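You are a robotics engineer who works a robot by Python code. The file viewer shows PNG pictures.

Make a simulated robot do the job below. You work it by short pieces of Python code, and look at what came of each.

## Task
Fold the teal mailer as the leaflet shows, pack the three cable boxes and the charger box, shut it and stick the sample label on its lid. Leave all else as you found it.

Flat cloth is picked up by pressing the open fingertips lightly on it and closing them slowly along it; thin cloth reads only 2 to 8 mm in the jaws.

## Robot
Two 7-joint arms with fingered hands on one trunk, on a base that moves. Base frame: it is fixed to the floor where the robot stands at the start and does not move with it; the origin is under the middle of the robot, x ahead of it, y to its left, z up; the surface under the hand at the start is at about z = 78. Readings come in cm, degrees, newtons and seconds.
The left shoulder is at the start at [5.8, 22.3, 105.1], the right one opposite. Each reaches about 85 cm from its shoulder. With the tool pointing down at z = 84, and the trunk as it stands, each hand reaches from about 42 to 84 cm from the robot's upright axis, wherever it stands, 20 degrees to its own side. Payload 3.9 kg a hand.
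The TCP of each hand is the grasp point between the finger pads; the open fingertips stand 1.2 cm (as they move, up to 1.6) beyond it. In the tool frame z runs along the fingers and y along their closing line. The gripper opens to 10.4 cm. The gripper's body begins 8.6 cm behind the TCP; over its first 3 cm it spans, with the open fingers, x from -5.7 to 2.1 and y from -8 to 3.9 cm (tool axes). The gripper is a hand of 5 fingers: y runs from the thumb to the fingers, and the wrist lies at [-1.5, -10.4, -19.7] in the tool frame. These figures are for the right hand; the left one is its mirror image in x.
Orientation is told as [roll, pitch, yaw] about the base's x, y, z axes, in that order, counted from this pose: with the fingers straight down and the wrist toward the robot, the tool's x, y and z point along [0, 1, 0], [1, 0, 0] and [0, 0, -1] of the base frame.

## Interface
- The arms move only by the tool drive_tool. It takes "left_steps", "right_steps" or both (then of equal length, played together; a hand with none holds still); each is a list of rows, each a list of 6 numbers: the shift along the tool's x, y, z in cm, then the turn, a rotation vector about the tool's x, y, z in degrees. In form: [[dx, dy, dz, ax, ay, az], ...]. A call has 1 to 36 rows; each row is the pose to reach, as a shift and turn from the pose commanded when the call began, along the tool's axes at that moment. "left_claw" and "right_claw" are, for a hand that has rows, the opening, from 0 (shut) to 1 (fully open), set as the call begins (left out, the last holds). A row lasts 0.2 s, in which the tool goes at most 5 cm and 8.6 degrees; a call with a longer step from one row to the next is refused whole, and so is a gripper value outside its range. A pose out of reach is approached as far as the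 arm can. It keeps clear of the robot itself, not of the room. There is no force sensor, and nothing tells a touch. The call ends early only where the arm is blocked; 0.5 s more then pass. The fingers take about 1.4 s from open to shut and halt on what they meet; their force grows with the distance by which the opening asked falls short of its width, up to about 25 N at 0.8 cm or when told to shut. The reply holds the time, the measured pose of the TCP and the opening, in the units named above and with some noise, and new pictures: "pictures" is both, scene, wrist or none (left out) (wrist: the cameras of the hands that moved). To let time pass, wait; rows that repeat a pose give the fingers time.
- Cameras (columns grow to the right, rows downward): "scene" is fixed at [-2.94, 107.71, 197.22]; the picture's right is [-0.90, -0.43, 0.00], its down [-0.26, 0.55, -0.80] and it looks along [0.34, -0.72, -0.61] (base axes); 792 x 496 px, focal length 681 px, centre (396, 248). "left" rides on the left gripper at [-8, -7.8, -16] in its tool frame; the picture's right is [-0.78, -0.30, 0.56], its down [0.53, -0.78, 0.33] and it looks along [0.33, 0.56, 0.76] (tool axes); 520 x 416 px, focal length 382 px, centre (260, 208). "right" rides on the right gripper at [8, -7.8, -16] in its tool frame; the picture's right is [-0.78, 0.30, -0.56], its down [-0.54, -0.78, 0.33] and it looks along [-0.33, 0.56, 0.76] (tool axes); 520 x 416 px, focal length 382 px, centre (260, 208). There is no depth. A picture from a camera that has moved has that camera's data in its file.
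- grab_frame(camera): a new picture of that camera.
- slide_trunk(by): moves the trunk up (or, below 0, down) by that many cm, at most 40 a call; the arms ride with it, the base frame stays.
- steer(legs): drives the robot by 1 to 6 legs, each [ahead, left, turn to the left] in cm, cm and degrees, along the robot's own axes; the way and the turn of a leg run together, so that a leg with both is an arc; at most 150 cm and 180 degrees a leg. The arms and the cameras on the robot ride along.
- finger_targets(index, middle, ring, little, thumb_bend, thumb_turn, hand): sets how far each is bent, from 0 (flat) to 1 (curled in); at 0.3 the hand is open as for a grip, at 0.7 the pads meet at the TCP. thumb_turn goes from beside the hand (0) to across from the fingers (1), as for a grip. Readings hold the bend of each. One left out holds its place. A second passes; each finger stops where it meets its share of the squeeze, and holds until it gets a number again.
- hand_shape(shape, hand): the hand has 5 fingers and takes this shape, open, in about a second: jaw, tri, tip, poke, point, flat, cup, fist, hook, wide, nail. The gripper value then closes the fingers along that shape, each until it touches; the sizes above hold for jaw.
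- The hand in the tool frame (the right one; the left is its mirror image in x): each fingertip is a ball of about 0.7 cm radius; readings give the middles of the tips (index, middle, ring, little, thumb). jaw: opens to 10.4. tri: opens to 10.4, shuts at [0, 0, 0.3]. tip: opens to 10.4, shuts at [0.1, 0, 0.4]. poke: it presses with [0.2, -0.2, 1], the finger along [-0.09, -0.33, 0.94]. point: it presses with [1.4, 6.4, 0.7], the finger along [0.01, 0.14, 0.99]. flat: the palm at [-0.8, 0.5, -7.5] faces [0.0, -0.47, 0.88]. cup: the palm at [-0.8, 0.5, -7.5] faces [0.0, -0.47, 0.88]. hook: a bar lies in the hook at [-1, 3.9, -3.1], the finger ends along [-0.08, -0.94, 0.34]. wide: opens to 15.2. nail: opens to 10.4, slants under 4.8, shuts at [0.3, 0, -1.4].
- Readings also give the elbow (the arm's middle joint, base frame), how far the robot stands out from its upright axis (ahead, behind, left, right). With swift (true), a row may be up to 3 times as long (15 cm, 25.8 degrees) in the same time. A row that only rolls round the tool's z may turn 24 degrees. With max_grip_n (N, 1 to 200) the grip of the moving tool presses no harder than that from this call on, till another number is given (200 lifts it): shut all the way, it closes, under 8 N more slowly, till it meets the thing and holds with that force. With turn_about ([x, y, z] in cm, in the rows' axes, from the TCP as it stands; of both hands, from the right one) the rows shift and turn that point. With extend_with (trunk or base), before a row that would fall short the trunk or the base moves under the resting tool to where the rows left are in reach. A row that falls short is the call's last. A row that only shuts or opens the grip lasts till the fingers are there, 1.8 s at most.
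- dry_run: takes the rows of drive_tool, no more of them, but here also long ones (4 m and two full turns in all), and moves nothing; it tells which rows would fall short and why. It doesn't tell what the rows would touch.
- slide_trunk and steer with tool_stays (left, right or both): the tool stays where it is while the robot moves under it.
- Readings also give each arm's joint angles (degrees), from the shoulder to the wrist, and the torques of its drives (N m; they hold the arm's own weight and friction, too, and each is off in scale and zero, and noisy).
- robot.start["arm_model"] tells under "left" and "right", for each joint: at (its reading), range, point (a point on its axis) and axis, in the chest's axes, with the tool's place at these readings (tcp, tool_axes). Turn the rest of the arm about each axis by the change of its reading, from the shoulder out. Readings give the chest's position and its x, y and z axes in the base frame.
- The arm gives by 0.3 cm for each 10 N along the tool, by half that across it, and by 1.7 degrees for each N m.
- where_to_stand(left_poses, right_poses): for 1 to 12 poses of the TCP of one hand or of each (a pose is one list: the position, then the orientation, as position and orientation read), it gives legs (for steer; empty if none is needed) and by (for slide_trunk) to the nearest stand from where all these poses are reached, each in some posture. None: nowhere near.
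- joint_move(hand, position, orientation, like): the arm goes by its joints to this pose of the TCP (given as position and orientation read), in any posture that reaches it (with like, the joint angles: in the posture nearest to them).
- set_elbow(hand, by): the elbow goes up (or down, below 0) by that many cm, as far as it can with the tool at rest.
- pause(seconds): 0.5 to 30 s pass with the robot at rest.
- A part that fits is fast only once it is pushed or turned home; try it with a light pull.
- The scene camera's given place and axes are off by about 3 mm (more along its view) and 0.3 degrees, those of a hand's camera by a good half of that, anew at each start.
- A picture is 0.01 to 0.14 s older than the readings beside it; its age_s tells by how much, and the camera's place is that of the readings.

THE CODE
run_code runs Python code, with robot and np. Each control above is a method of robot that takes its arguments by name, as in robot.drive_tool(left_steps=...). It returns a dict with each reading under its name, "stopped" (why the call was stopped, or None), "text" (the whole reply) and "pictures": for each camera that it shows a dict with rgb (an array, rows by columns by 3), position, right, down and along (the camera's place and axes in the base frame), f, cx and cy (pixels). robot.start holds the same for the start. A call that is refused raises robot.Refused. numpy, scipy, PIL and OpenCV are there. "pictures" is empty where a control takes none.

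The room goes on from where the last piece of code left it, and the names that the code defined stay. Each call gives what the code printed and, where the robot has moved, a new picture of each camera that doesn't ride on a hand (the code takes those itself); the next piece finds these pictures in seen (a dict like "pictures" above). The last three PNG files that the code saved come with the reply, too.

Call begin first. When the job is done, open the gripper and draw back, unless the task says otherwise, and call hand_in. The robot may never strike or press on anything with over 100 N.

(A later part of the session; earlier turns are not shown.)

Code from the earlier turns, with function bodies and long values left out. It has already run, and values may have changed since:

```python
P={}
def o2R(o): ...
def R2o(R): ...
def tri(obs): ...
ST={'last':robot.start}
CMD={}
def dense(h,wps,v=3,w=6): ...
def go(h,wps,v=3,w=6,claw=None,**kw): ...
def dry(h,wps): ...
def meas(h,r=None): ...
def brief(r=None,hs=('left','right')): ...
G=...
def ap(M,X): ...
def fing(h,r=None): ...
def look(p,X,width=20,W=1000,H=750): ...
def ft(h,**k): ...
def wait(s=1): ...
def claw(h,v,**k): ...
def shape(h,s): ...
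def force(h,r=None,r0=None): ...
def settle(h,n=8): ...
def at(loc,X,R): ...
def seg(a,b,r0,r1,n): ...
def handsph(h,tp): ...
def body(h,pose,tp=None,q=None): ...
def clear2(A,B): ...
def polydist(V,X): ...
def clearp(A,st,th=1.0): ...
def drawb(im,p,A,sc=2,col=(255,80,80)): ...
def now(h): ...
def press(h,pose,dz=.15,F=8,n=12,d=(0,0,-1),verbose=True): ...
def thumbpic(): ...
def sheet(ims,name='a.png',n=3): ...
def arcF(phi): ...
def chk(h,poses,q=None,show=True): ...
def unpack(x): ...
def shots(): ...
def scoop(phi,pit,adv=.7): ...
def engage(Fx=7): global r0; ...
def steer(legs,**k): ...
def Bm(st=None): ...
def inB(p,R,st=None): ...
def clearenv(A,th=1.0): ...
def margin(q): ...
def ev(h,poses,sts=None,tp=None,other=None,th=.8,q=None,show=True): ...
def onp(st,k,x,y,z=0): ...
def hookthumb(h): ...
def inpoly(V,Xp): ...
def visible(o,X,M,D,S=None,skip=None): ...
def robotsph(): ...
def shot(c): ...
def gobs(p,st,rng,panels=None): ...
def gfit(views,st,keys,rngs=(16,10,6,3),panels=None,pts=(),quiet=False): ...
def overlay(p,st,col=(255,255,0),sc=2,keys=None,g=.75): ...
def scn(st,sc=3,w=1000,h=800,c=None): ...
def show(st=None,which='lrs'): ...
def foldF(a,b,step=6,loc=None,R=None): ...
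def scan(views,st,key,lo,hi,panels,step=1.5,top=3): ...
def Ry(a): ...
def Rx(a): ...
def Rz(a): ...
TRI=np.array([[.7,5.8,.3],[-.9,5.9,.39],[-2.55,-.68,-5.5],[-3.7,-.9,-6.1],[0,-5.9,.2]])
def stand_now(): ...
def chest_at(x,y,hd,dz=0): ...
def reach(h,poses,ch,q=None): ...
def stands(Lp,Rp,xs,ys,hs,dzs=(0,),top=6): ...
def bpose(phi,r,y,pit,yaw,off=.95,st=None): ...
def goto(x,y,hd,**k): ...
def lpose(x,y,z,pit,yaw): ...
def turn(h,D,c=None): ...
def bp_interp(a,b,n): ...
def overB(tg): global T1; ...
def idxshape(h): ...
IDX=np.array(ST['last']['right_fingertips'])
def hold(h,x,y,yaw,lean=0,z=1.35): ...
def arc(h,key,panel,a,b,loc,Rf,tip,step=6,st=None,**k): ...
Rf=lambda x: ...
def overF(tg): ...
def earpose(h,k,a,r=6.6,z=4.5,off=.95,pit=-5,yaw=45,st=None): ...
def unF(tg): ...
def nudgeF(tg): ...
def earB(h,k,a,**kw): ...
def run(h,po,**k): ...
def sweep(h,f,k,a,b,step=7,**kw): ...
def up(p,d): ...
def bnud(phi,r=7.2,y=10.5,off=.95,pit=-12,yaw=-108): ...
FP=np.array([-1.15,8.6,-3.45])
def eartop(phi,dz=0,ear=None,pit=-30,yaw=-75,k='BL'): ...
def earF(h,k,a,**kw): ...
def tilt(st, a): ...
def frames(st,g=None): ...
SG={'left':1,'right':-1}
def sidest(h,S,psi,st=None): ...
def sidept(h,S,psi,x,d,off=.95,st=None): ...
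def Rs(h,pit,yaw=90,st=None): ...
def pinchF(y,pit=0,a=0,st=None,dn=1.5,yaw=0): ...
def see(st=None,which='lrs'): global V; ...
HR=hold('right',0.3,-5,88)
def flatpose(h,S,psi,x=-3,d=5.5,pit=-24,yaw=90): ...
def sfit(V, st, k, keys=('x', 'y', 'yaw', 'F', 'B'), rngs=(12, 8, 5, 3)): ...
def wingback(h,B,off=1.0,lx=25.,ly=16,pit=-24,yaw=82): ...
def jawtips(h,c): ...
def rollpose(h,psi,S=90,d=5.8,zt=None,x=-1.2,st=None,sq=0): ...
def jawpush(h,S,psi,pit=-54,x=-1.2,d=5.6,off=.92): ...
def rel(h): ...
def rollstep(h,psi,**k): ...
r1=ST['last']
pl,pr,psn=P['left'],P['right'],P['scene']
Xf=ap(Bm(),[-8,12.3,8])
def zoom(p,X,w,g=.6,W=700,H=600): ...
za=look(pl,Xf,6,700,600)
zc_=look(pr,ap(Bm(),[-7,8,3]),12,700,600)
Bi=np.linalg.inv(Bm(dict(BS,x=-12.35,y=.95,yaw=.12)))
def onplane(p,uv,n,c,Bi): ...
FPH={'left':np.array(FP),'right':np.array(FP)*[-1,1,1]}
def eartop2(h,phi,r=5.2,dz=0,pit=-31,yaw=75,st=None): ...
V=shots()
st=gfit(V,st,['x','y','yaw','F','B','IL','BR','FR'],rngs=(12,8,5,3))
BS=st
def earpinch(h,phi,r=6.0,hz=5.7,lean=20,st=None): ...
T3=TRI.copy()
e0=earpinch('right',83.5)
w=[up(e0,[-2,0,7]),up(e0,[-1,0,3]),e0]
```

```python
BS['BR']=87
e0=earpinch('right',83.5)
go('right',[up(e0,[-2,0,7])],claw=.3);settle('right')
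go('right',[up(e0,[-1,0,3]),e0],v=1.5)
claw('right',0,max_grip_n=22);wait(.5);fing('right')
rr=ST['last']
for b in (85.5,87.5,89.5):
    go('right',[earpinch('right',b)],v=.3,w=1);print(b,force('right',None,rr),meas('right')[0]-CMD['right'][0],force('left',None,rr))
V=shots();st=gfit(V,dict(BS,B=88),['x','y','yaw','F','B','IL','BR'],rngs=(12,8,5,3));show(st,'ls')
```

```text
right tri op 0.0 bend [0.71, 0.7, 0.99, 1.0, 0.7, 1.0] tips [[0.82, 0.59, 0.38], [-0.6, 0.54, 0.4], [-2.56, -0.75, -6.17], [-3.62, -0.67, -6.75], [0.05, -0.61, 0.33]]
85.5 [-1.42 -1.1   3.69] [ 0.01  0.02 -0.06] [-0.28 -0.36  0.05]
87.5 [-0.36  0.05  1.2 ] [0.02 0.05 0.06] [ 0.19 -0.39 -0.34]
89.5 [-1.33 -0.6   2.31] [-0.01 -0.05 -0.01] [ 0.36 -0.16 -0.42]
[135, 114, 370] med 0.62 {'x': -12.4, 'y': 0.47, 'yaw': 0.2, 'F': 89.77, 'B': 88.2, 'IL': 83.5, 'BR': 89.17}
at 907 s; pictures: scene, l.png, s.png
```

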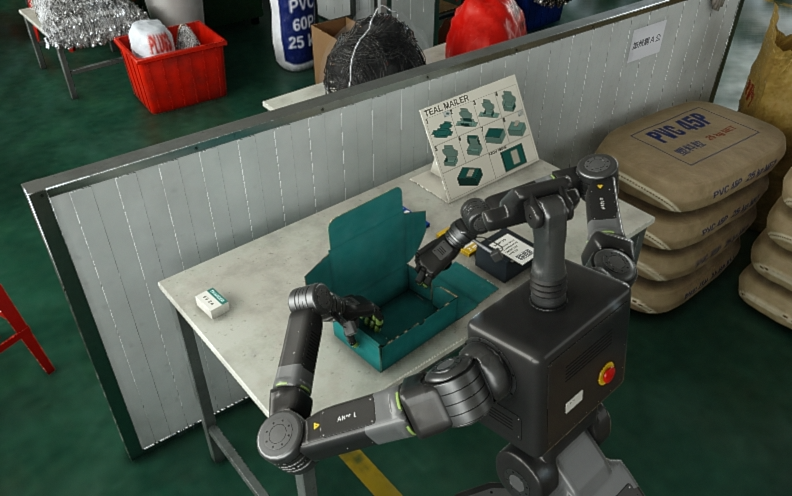

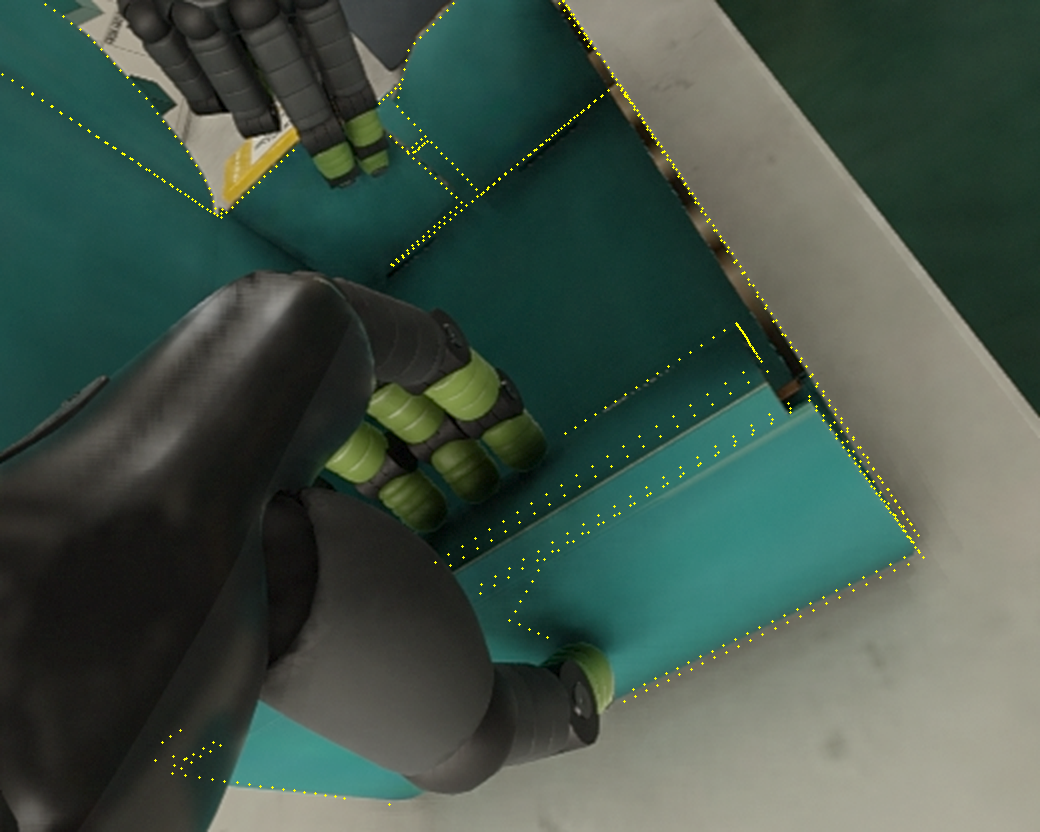

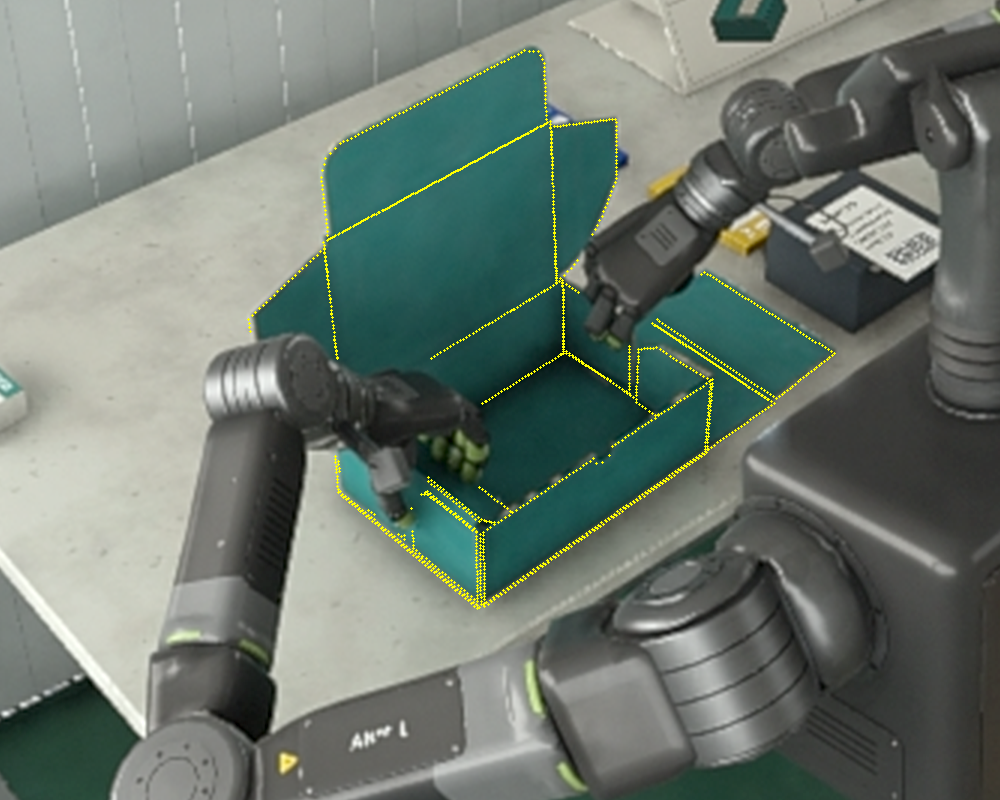

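```python
go('right',[earpinch('right',91)],v=.3,w=1)
BS0=dict(BS);BS.update(x=-12.4,y=.58,yaw=.25,F=89.5,B=89.5)
r2=ST['last']
for psi in (138,143,148,154,160):
    rollstep('left',psi);f=force('left',None,r2);print('   F',f,force('right',None,r2))
    if np.linalg.norm(f)>11: break
V=shots();show(dict(BS,PL=70,IL=psi-70),'lr')
```

```text
138 c=0.45 op 4.35 mid [ 0.23 -5.17  4.82] idx [-1.43 -5.06  4.85] thumb [-0.85  0.64  4.31] err [ 0.32  0.   -0.07]
   F [ 0.08 -0.1   0.4 ] [ 1.05 -0.71 -0.05]
143 c=0.42 op 4.43 mid [ 0.03 -4.94  4.57] idx [-1.62 -4.92  4.59] thumb [-1.08  0.87  4.23] err [0.11 0.06 0.06]
   F [-0.04  0.26  2.96] [-0.33 -0.75 -0.03]
148 c=0.38 op 4.0 mid [ 0.06 -4.65  4.09] idx [-1.66 -4.57  4.09] thumb [-1.08  0.64  4.06] err [ 0.18 -0.02 -0.01]
   F [-0.2  -0.65  0.63] [ 0.87  0.6  -1.68]
154 c=0.34 op 3.65 mid [ 0.14 -4.22  3.71] idx [-1.56 -4.17  3.77] thumb [-0.89  0.58  3.78] err [ 0.23 -0.03 -0.07]
   F [-0.11 -0.08  0.42] [ 0.08 -0.8   0.51]
160 c=0.29 op 2.75 mid [-0.02 -3.3   3.55] idx [-1.72 -3.2   3.58] thumb [-1.08  0.07  3.75] err [0.1  0.02 0.08]
   F [-1.16  0.26  1.5 ] [ 0.8  -1.01 -0.75]
at 912 s; pictures: scene, l.png, r.png
```

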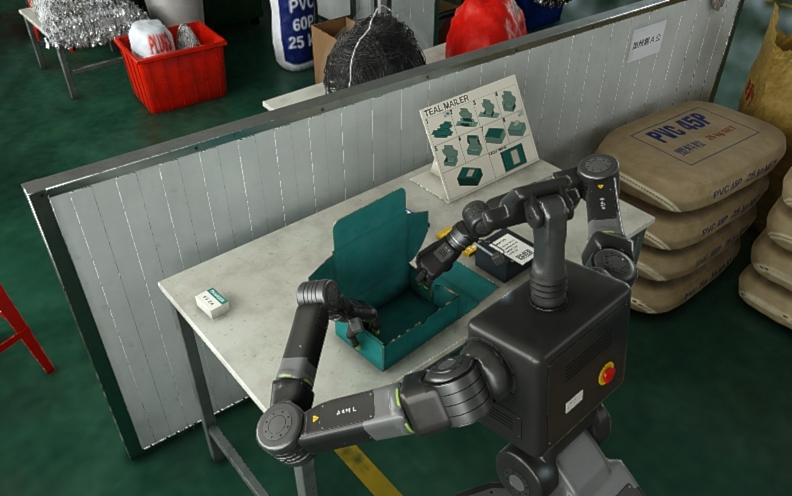

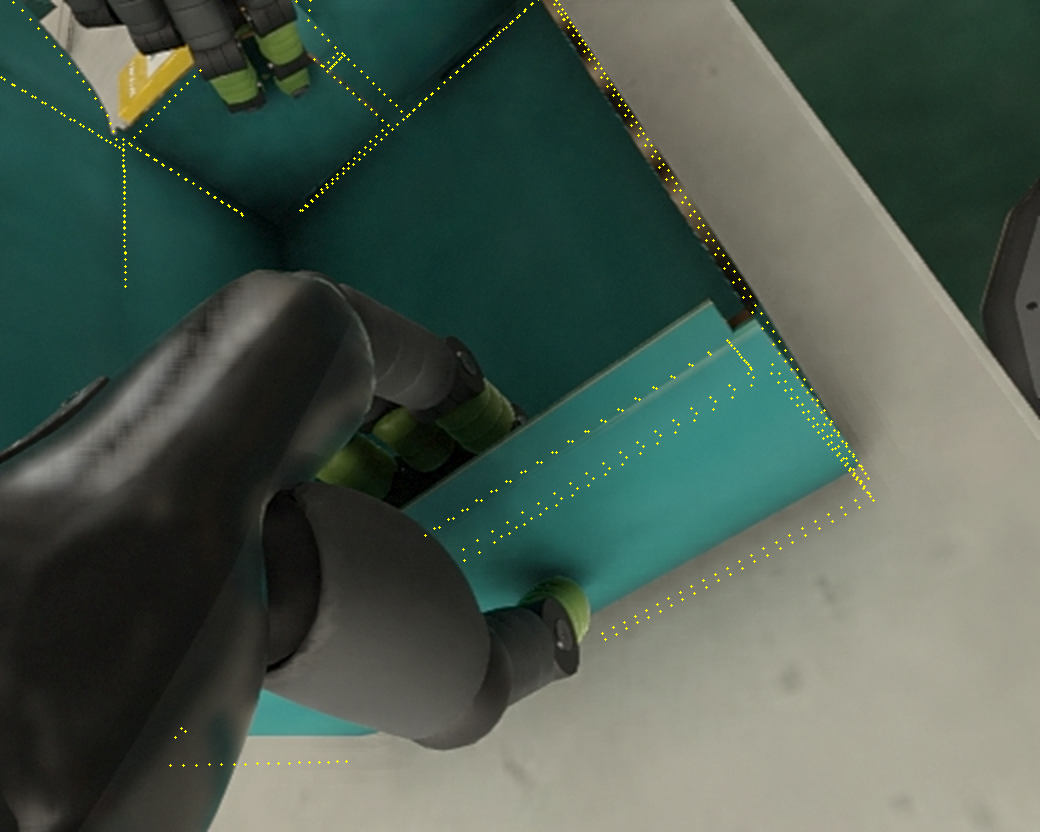

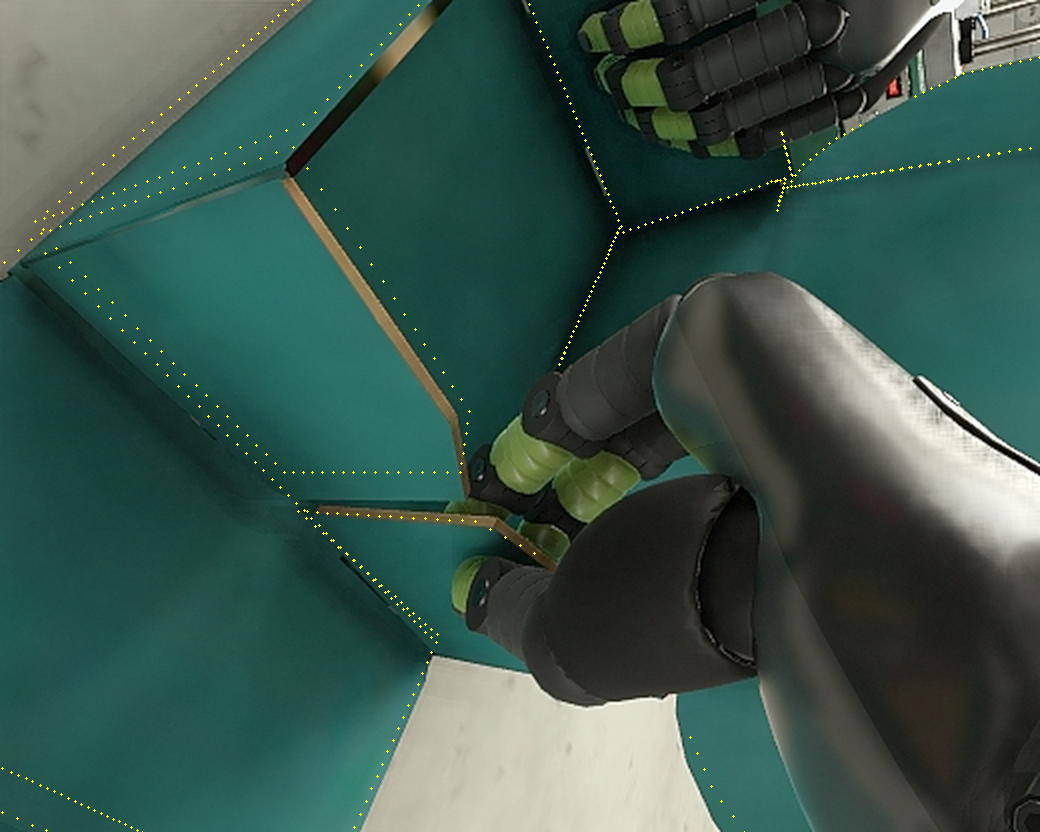

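```python
st=gfit(V,dict(BS,y=-.3,PL=80,IL=88,BR=97),['x','y','yaw','F','B','IL','BR','SL'],rngs=(14,8,5,3))
BS.update({k:st[k] for k in ('x','y','yaw','BR')})
print(rel('left'))
for psi in (171,176,180):
    rollstep('left',psi);f=force('left',None,r2);print('   F',f,force('right',None,r2))
    if np.linalg.norm(f)>11: break
claw('left',0,max_grip_n=20);wait(.6);print(rel('left'));fing('left')
V=shots();st=gfit(V,dict(BS,PL=90,IL=90),['x','y','yaw','F','B','BR'],rngs=(14,8,5,3));show(st,'lr')
```

```text
[118, 109, 371] med 0.64 {'x': -12.43, 'y': -0.07, 'yaw': 0.97, 'F': 89.51, 'B': 89.79, 'IL': 92.77, 'BR': 93.17, 'SL': 96.07}
[[-1.55 -2.53  3.58]
 [ 0.14 -2.66  3.55]
 [ 1.76 -2.67  3.78]
 [ 3.37 -2.68  5.04]
 [-0.87  0.73  3.75]]
171 c=0.19 op 2.24 mid [ 0.06 -2.37  3.04] idx [-1.59 -2.18  2.97] thumb [-1.17 -0.05  3.3 ] err [ 0.18  0.06 -0.06]
   F [-0.82  1.95 -0.14] [ 1.23 -1.34 -0.87]
176 c=0.14 op 1.6 mid [ 0.07 -2.13  2.92] idx [-1.61 -1.97  2.88] thumb [-1.05  0.02  3.14] err [ 0.17 -0.15  0.12]
   F [-0.78 -0.91  2.76] [ 0.37 -1.67 -0.16]
180 c=0.10 op 1.33 mid [ 0.03 -1.74  2.83] idx [-1.66 -1.7   2.8 ] thumb [-1.02  0.19  2.93] err [ 0.14 -0.15  0.12]
   F [-0.32 -0.62  3.33] [ 2.28 -0.59 -0.36]
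[[-1.56 -1.67  2.79]
 [-0.01 -1.75  2.81]
 [ 1.56 -1.88  3.1 ]
 [ 3.21 -1.61  4.25]
 [-1.14  0.14  3.08]]
left jaw op 1.23 bend [0.67, 0.67, 0.66, 0.68, 0.68, 1.0] tips [[-0.46, 1.23, 0.31], [1.09, 1.31, 0.28], [2.66, 1.44, -0.01], [4.3, 1.16, -1.17], [-0.04, -0.58, 0.02]]
[127, 142, 353] med 0.62 {'x': -12.57, 'y': -0.37, 'yaw': 1.02, 'F': 89.83, 'B': 89.98, 'BR': 93.64}
at 916 s; pictures: scene, l.png, r.png
```

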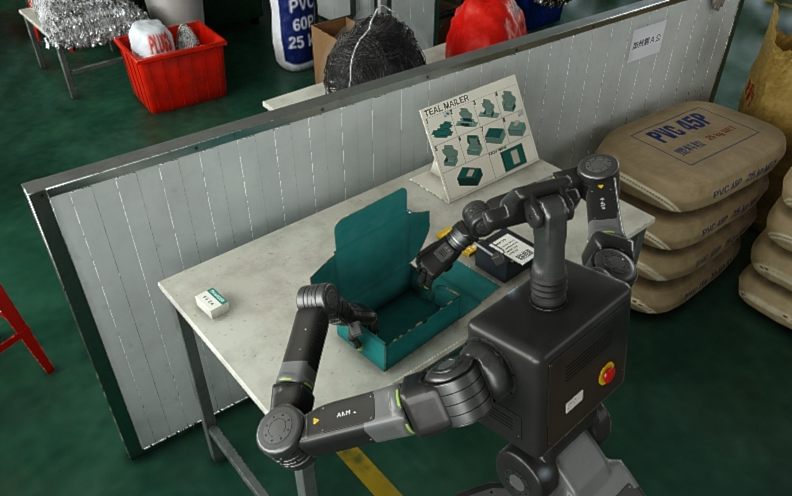

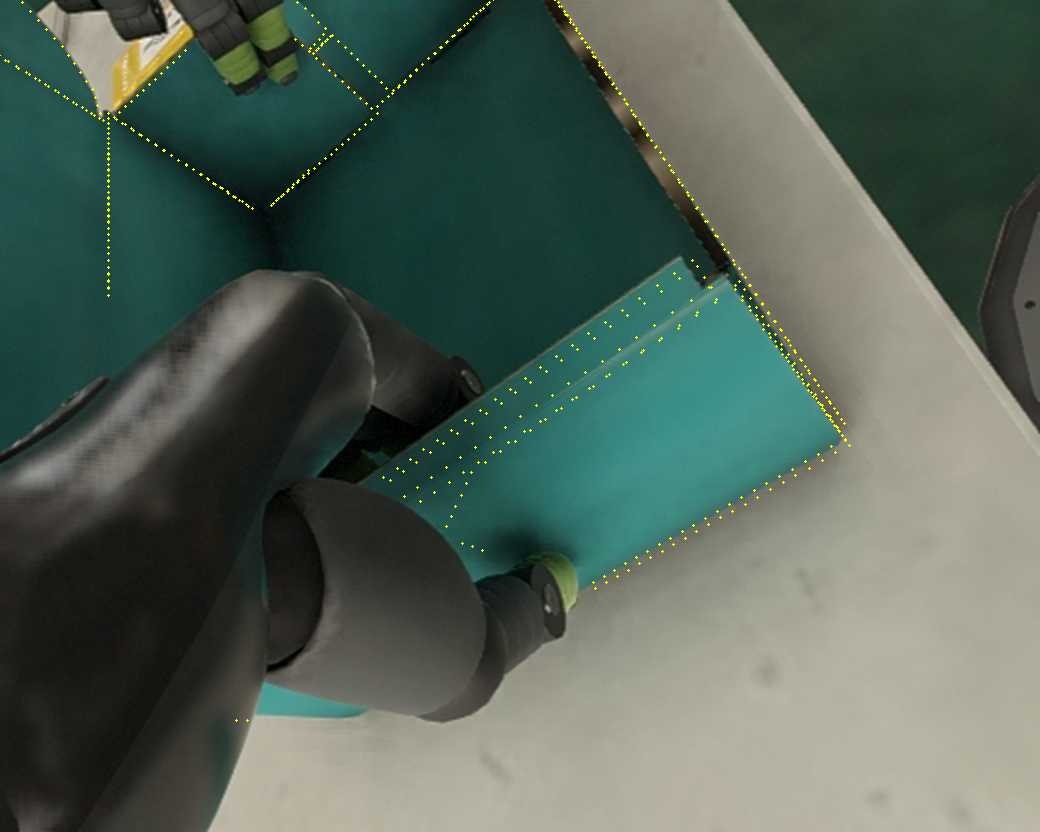

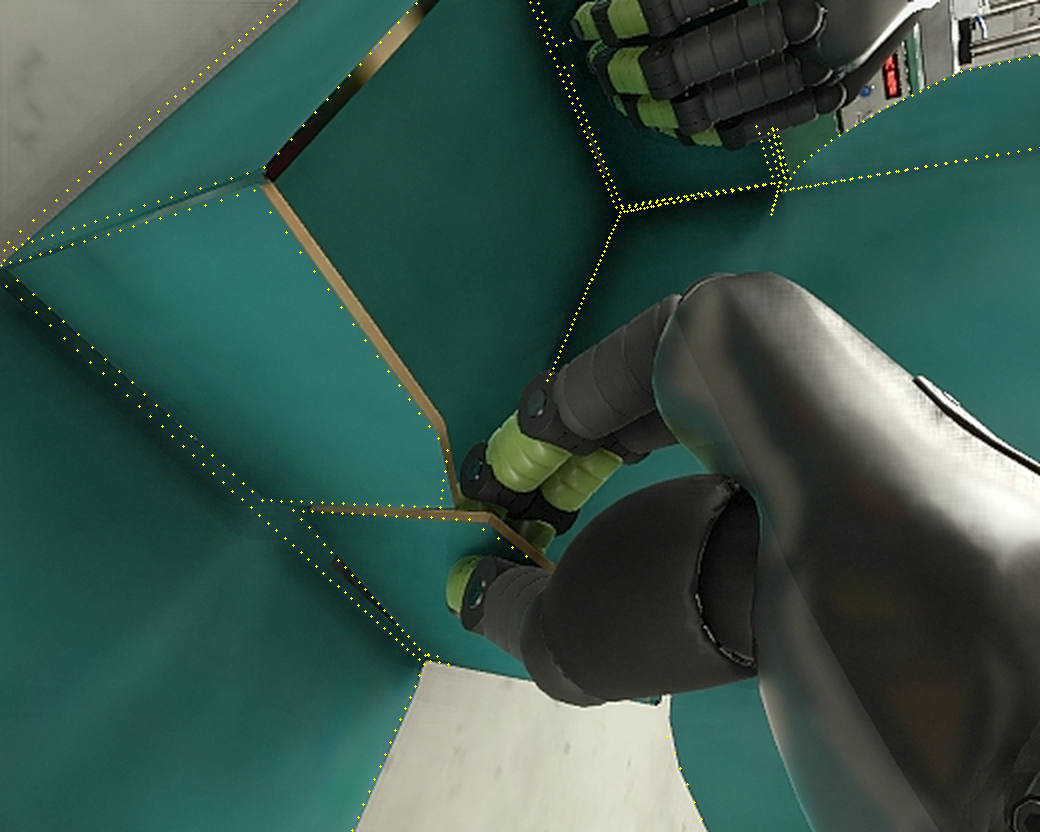

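```python
BS.update({k:st[k] for k in ('x','y','yaw','BR','F','B')});BS.update(PL=90,IL=90,SL=90)
z1=zoom(P['right'],ap(Bm(),[0,12,1]),18,.45,1000,600)
claw('left',.3);wait(.8);print(rel('left'))
V=shots()
z2=zoom(P['right'],ap(Bm(),[0,12,1]),18,.45,1000,600)
sheet([z1,z2],'a.png',1);show(BS,'l')
```

```text
[[-1.49 -2.38  2.57]
 [ 0.14 -2.29  2.61]
 [ 1.84 -2.38  2.98]
 [ 3.27 -2.5   4.1 ]
 [-0.95  2.33  2.73]]
at 918 s; pictures: scene, a.png, l.png
```

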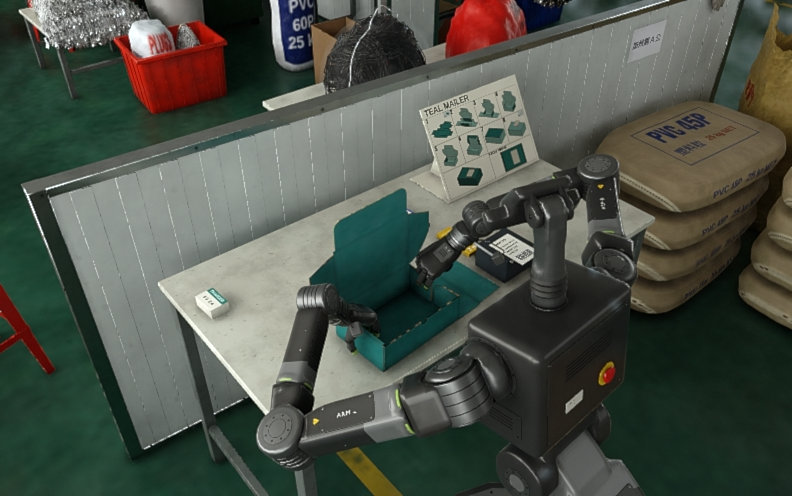

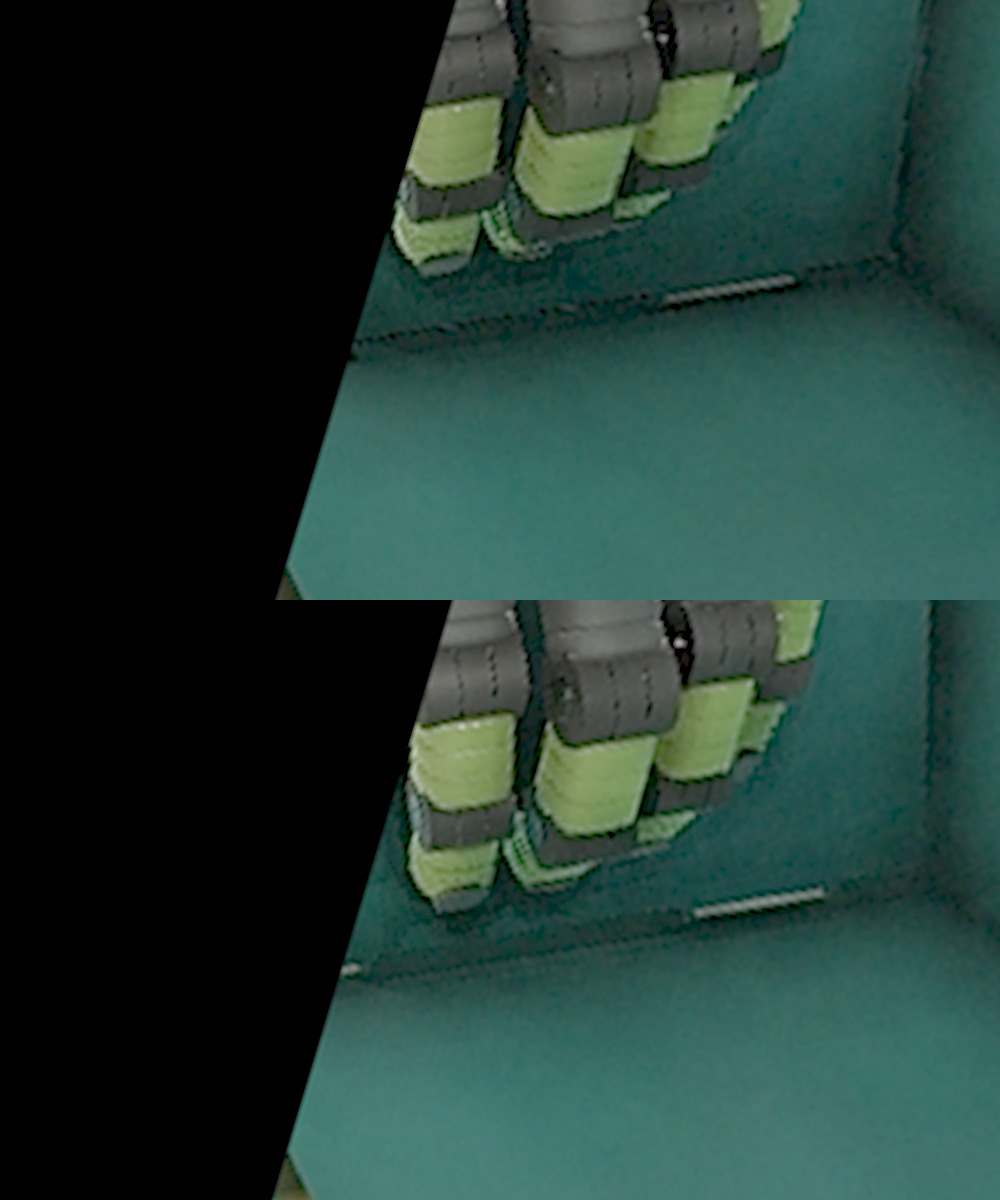

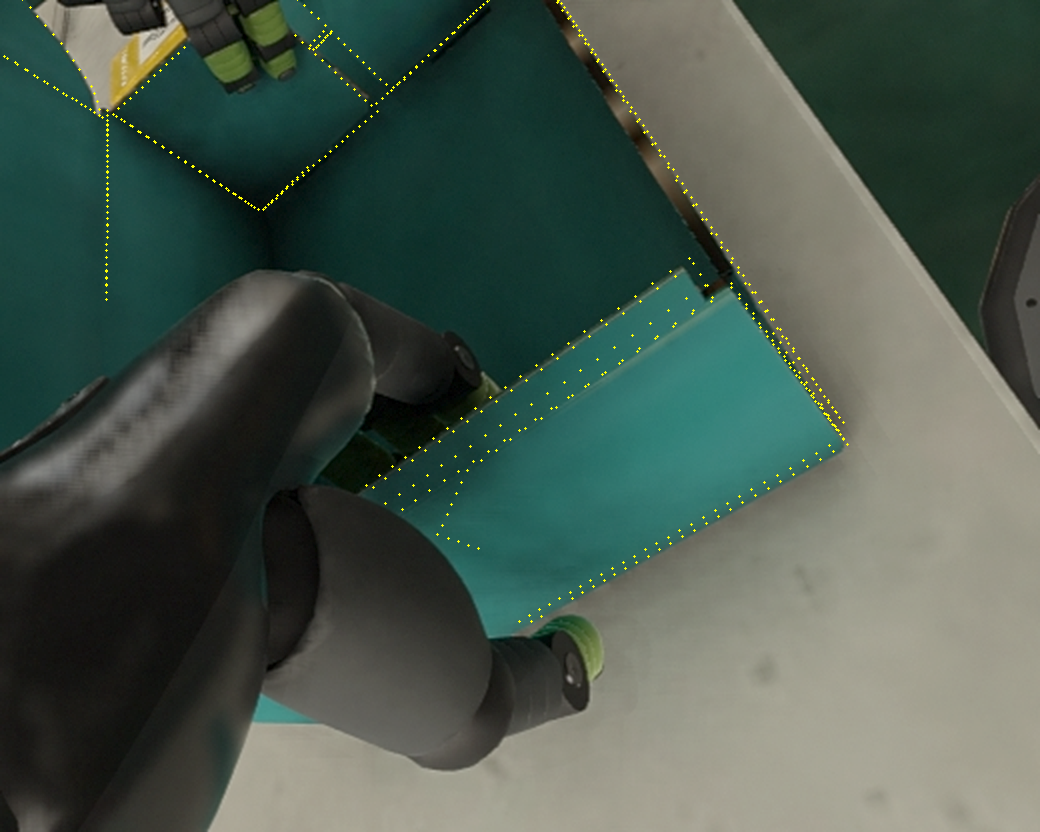

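```python
p,R=CMD['left']
go('left',[(p+[1.6,-.25,0],R)],v=.6)
claw('left',.09);wait(.5);print(rel('left'))
claw('right',.3,max_grip_n=200);wait(.6)
p,R=CMD['right']
go('right',[(p+[-1,0,3.5],R),(p+[-5,2,8],R)],v=1.5)
shape('right','flat');ft('right',thumb_turn=0,thumb_bend=0.2);settle('right')
ft('right',index=1,middle=1,ring=1,little=1);settle('right');fing('right')
S_,N_=handsph('right',ST['last']['right_fingertips'])
for s_,n_ in zip(S_,N_):
    if n_[:3] in ('ind','mid','rin','lit'): print(n_,s_)
brief()
```

```text
[[-0.01 -1.42  2.72]
 [ 1.8  -1.66  2.77]
 [ 3.32 -1.81  3.01]
 [ 4.87 -1.78  4.18]
 [ 0.52  0.34  2.93]]
right fingers op 9.55 bend [1.0, 1.0, 1.0, 1.0, 0.23, 0.03] tips [[0.59, -0.51, -5.74], [-0.98, -0.65, -5.7], [-2.47, -0.95, -6.28], [-3.85, -1.04, -6.66], [10.79, -3.6, -8.39]]
index [ 0.8  3.6 -8.2  1. ]
index [ 0.74  3.4  -7.06  0.96]
index [ 0.68  3.2  -5.91  0.93]
index [ 0.62  3.   -4.77  0.89]
index [ 0.56  2.81 -3.62  0.85]
index [ 0.56  2.81 -3.62  0.85]
index [ 0.54  1.5  -3.79  0.82]
index [ 0.52  0.2  -3.96  0.8 ]
indextip [ 0.52  0.2  -3.96  0.78]
indextip [ 0.55 -0.16 -4.85  0.74]
indextip [ 0.59 -0.51 -5.74  0.7 ]
middle [-1.1  4.  -8.4  1. ]
middle [-1.07  3.73 -7.27  0.96]
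middle [-1.04  3.47 -6.14  0.93]
middle [-1.01  3.2  -5.02  0.89]
middle [-0.98  2.94 -3.89  0.85]
middle [-0.98  2.94 -3.89  0.85]
middle [-0.96  1.63 -3.97  0.82]
middle [-0.95  0.32 -4.05  0.8 ]
middletip [-0.95  0.32 -4.05  0.78]
middletip [-0.96 -0.17 -4.87  0.74]
middletip [-0.98 -0.65 -5.7   0.7 ]
ring [-2.8  3.4 -8.6  1. ]
ring [-2.71  3.13 -7.49  0.96]
ring [-2.61  2.87 -6.39  0.93]
ring [-2.52  2.6  -5.28  0.89]
ring [-2.42  2.33 -4.18  0.85]
ring [-2.42  2.33 -4.18  0.85]
ring [-2.39  1.06 -4.36  0.82]
ring [-2.36 -0.22 -4.55  0.8 ]
ringtip [-2.36 -0.22 -4.55  0.78]
ringtip [-2.42 -0.58 -5.41  0.74]
ringtip [-2.47 -0.95 -6.28  0.7 ]
little [-4.3  2.4 -9.2  1. ]
little [-4.19  2.33 -8.24  0.96]
little [-4.08  2.25 -7.28  0.93]
little [-3.97  2.18 -6.32  0.89]
little [-3.86  2.11 -5.37  0.85]
little [-3.86  2.11 -5.37  0.85]
little [-3.8   1.07 -5.3   0.82]
little [-3.75  0.03 -5.23  0.8 ]
littletip [-3.75  0.03 -5.23  0.78]
littletip [-3.8  -0.51 -5.95  0.74]
littletip [-3.85 -1.04 -6.66  0.7 ]
t=937.3 
 l p=[-12.15  12.08   3.05] o=[ -0.1   0.3 -88.9] op=0.83 err=[ 0.1  -0.14  0.06] aerr=0.2 j=[ 65  44 -54 104  91 -77 -38] el=[-31  44  15]
 r p=[-14.98 -10.37  13.9 ] o=[-26.9   1.4  93.3] op=9.55 err=[-0.03 -0.03 -0.15] aerr=0.1 j=[ 123   56 -109  129   92  -40  -29] el=[-34 -48  36]
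at 937 s; pictures: scene
```

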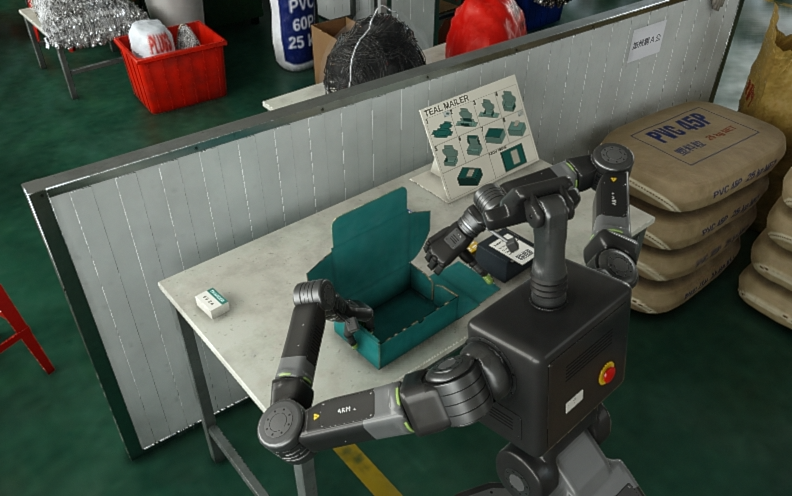

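```python
V=shots();st=gfit(V,BS,['x','y','yaw','F','B','BR','FR'],rngs=(14,8,5,3));BS=st
KN={'right':np.array([.54,1.6,-3.8]),'left':np.array([-.54,1.6,-3.8])}
def knuck(h,x,s=-.5,z=9.0,lean=12,yaw=80,pit=3,side=None):
    g=-SG[h] if side is None else side
    R=Rz(BS['yaw'])@Ry(-lean)@o2R([0,pit,-SG[h]*yaw])
    return at(KN[h],ap(Bm(),[x,g*(G['b']+s),z+.83]),R)
for yaw in (90,75,60):
    print(yaw,ev('right',[up(knuck('right',-7,yaw=yaw),[-1,-6,4]),up(knuck('right',-7,yaw=yaw),3),knuck('right',-7,z=8.7,yaw=yaw)],BS,None,now('left'),th=1.2))
sheet([zoom(P['right'],ap(Bm(),[0,12,3]),22,.45,1200,800)],'a.png',1);show(BS,'l')
```

```text
[60, 229, 383] med 0.59 {'x': -11.82, 'y': -0.37, 'yaw': -1.53, 'F': 90.26, 'B': 89.85, 'BR': 92.31, 'FR': 92.65}
  0 [105  27 -92 119  81 -54   4] e=0.0 |   (3.4, 'ring', 'palm')
  1 [ 97  16 -86 110  75 -61   4] e=0.0 |   (-0.1, 'little', 'palm')
  2 [ 90  16 -85 110  69 -62   3] e=0.0 | F/index:1.1+ FL/index:0.7+ SL/middle:0.8- SL/index:0.2- SL/ring:1.2- PL/middle:0.7- PL/index:0.2- PL/ring:1.2- PL/indextip:1.0- IL/middle:0.7+ IL/index:0.2+ IL/indextip:1.0-  (-0.5, 'little', 'palm')
90 (0.0001978562663745906, 25.258991965988315)
  0 [105  28 -93 124  67 -57  28] e=0.0 |   (3.6, 'ring', 'palm')
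  1 [ 98  16 -88 115  63 -63  28] e=0.0 |   (0.3, 'little', 'palm')
  2 [ 90  16 -87 115  57 -65  26] e=0.0 | F/index:1.0+ F/indextip:1.0+ FL/index:0.7+ SL/middle:0.6- SL/index:0.2- PL/middle:0.6- PL/index:0.2- PL/ring:1.2- PL/indextip:0.9- IL/middle:0.7- IL/index:0.2+ IL/ring:1.2+ IL/indextip:0.9-  (-0.5, 'little', 'palm')
75 (0.00014240887045726734, 19.63755770983623)
  0 [104  26 -93 129  56 -66  50] e=0.0 |   (3.8, 'middle', 'palm')
  1 [ 98  14 -90 119  53 -70  49] e=0.0 |   (0.8, 'ring', 'palm')
  2 [ 91  14 -89 119  46 -71  47] e=0.0 | F/index:0.7+ F/indextip:0.7+ FL/middle:1.2- FL/index:0.7+ SL/middle:0.6+ SL/index:0.2- PL/middle:0.6- PL/index:0.2- PL/indextip:0.8- IL/middle:0.7+ IL/index:0.2+ IL/indextip:0.8-  (-0.1, 'little', 'palm')
60 (9.0005243379956e-05, 15.357772573884318)
at 937 s; pictures: a.png, l.png
```

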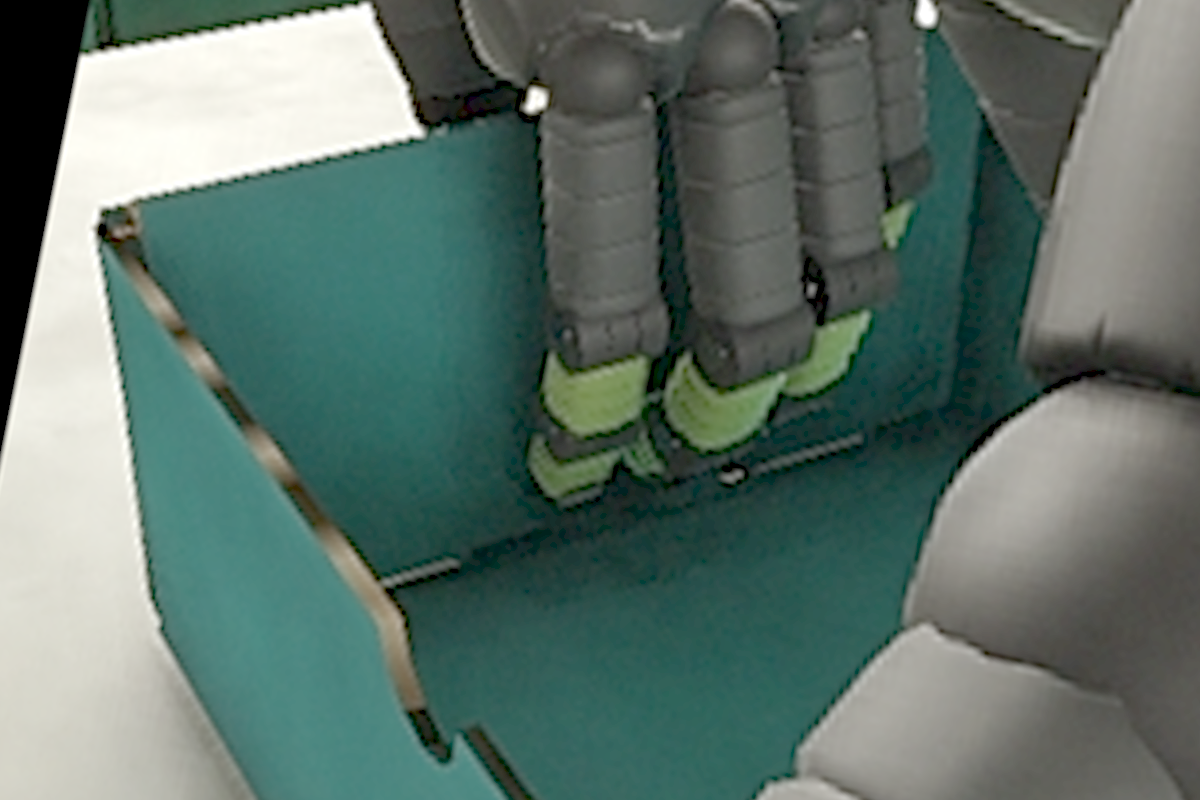

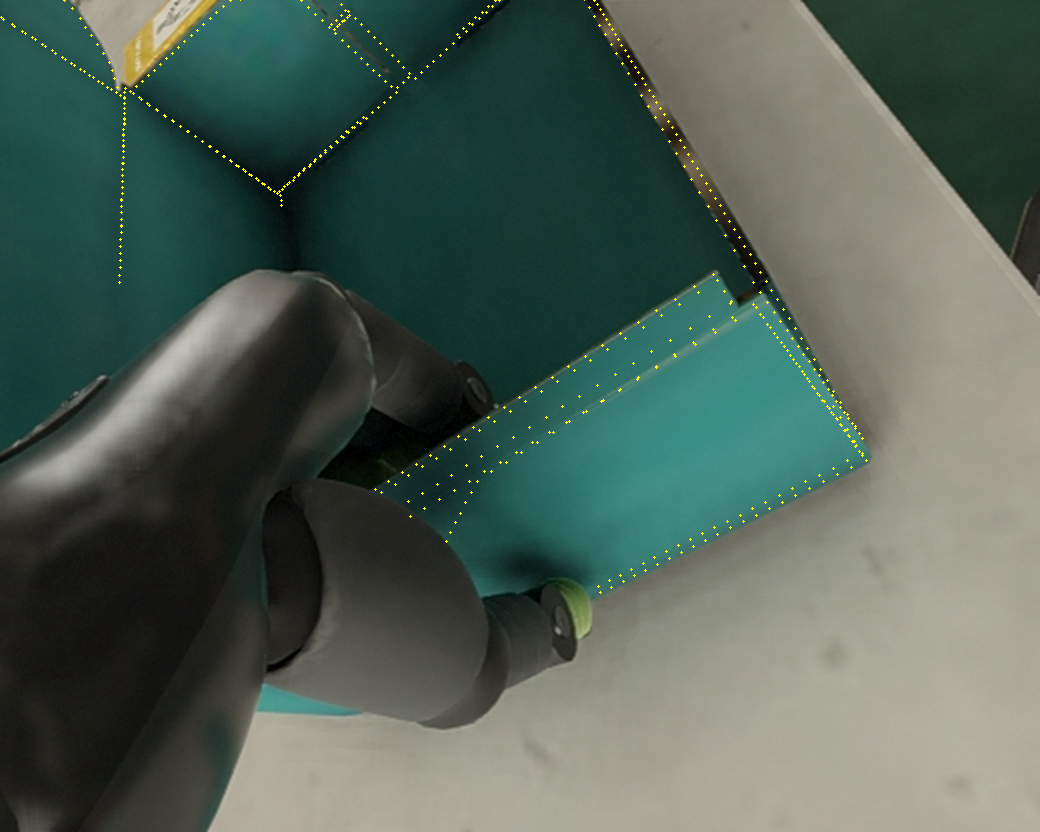

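```python
for lean,yaw,x in ((25,75,-7.5),(25,60,-7.5),(30,90,-7.5),(32,75,-7.5),(20,45,-7.3)):
    print(lean,yaw,ev('right',[up(knuck('right',x,yaw=yaw,lean=lean),[-1,0,3]),knuck('right',x,z=8.7,yaw=yaw,lean=lean)],BS,None,now('left'),th=.9))
```

```text
0 [102  14 -94 123  46 -67  39] e=0.0 |   (2.3, 'ring', 'palm')
  1 [ 92  15 -92 121  40 -68  33] e=0.0 | F/index:0.6+ F/indextip:0.6+ FL/index:0.7+ SL/index:0.3- PL/index:0.2- PL/indextip:0.9- IL/index:0.2+ IL/indextip:0.9-  (0.6, 'little', 'palm')
25 75 (8.100845112667694e-05, 20.622106265363072)
  0 [ 99  12 -95 126  37 -78  57] e=0.0 |   (2.6, 'ring', 'palm')
  1 [ 90  13 -94 124  30 -78  51] e=0.0 | F/index:0.4+ F/indextip:0.4+ FL/index:0.7+ SL/index:0.3+ PL/index:0.2- PL/indextip:0.7- IL/index:0.2+ IL/indextip:0.7-  (1.0, 'little', 'palm')
25 60 (4.4727872650139216e-05, 17.877515357880725)
  0 [104  15 -95 121  52 -61  21] e=0.0 |   (2.3, 'palm', 'cam')
  1 [ 93  15 -92 119  46 -64  15] e=0.0 | F/index:0.7+ F/indextip:0.9+ FL/index:0.7+ SL/index:0.2- PL/index:0.2- IL/index:0.2+  (0.9, 'little', 'palm')
30 90 (0.00011671716264249324, 22.874904344179328)
  0 [100  13 -95 126  37 -72  40] e=0.0 |   (2.6, 'ring', 'palm')
  1 [ 90  14 -93 124  31 -72  34] e=0.0 | F/index:0.6+ F/indextip:0.6+ FL/index:0.7+ SL/index:0.3- PL/index:0.2- PL/indextip:0.8- IL/index:0.2+ IL/indextip:0.8-  (1.0, 'little', 'palm')
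32 75 (7.03796470042304e-05, 18.168154171891715)
  0 [ 99   8 -95 125  37 -86  73] e=0.0 |   (2.6, 'ring', 'palm')
  1 [ 90   9 -95 123  30 -85  69] e=0.0 | F/index:0.3+ F/indextip:0.3+ FL/index:0.7+ SL/index:0.3- PL/middle:0.9- PL/index:0.2- PL/indextip:0.5- IL/middle:0.9+ IL/index:0.2+ IL/indextip:0.5-  (1.1, 'little', 'palm')
20 45 (3.458048087672371e-05, 18.632761505382078)
at 937 s; pictures: none, as the robot has not moved
```

```python
K0=knuck('right',-7.5,z=9.0,yaw=75,lean=27)
w=[up(K0,[-2,-7,5]),up(K0,[-1.5,0,3]),up(K0,[0,0,.8])]
d=dense('right',w,3,8);print(ev('right',d,BS,None,now('left'),th=1.2))
print(dry('right',w+[up(K0,-1.5)]))
```

```text
0 [106  54 -90 132  79 -50 -14] e=0.0 |   (12.9, 'middle', 'palm')
  1 [ 97  48 -82 134  68 -58  -2] e=0.0 |   (10.7, 'middle', 'palm')
  2 [ 92  41 -79 135  60 -64   8] e=0.0 |   (8.6, 'middle', 'palm')
  3 [ 91  34 -79 136  53 -71  18] e=0.0 |   (7.1, 'middle', 'palm')
  4 [ 91  27 -81 135  47 -76  27] e=0.0 |   (6.2, 'middle', 'palm')
  5 [ 91  23 -83 132  45 -76  29] e=0.0 |   (4.9, 'ring', 'palm')
  6 [ 91  18 -84 129  43 -76  30] e=0.0 |   (3.7, 'ring', 'palm')
  7 [ 90  14 -86 125  41 -76  31] e=0.0 |   (2.7, 'palm', 'cam')
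  8 [ 87  15 -86 122  38 -74  29] e=0.0 |   (0.9, 'little', 'palm')
(0.00017637932093440917, 8.415422964259335)
every row is in reach
right fingertips at the last pose, as now bent (base frame): [[46.0, 9.7, 87.7], [46.9, 8.6, 88.4], [47.5, 7.7, 89.6], [48.3, 7.0, 90.5], [36.0, 13.8, 85.5]]
at 937 s; pictures: scene
```

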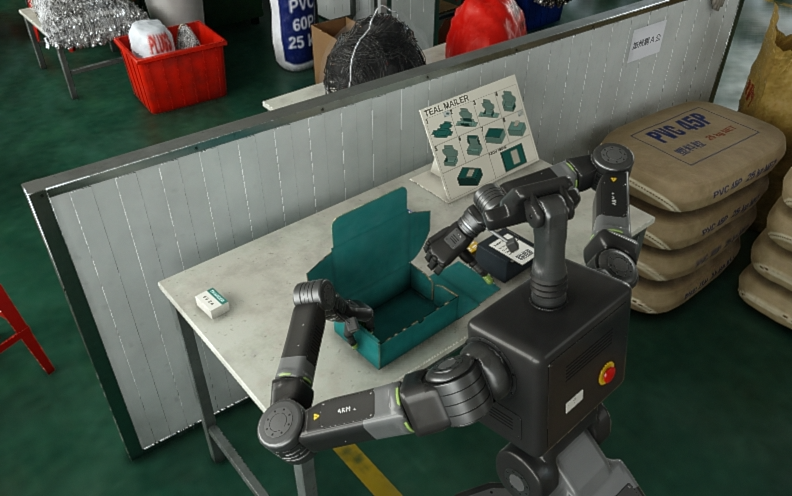

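```python
go('right',w[:2],v=3,w=8);go('right',w[2:],v=1)
brief();V=shots()
sheet([zoom(P['left'],ap(Bm(),[-6,12.3,8.5]),9,.6),zoom(P['right'],ap(Bm(),[-5,12,7]),14,.5),zoom(P['scene'],ap(Bm(),[-5,12,8]),25,.7),zoom(P['right'],ap(Bm(),[0,12,3]),22,.5)],'a.png',2)
```

```text
t=941.1 
 l p=[-12.13  12.14   3.05] o=[ -0.1   0.2 -88.9] op=0.82 err=[ 0.12 -0.08  0.06] aerr=0.2 j=[ 65  44 -54 105  92 -77 -38] el=[-31  44  15]
 r p=[-17.21  10.37   7.09] o=[-26.   -3.9  73.8] op=9.55 err=[ 0.09  0.12 -0.26] aerr=0.2 j=[ 108   13 -104  122   42  -60   47] el=[-20 -27  33]
at 941 s; pictures: scene, a.png
```

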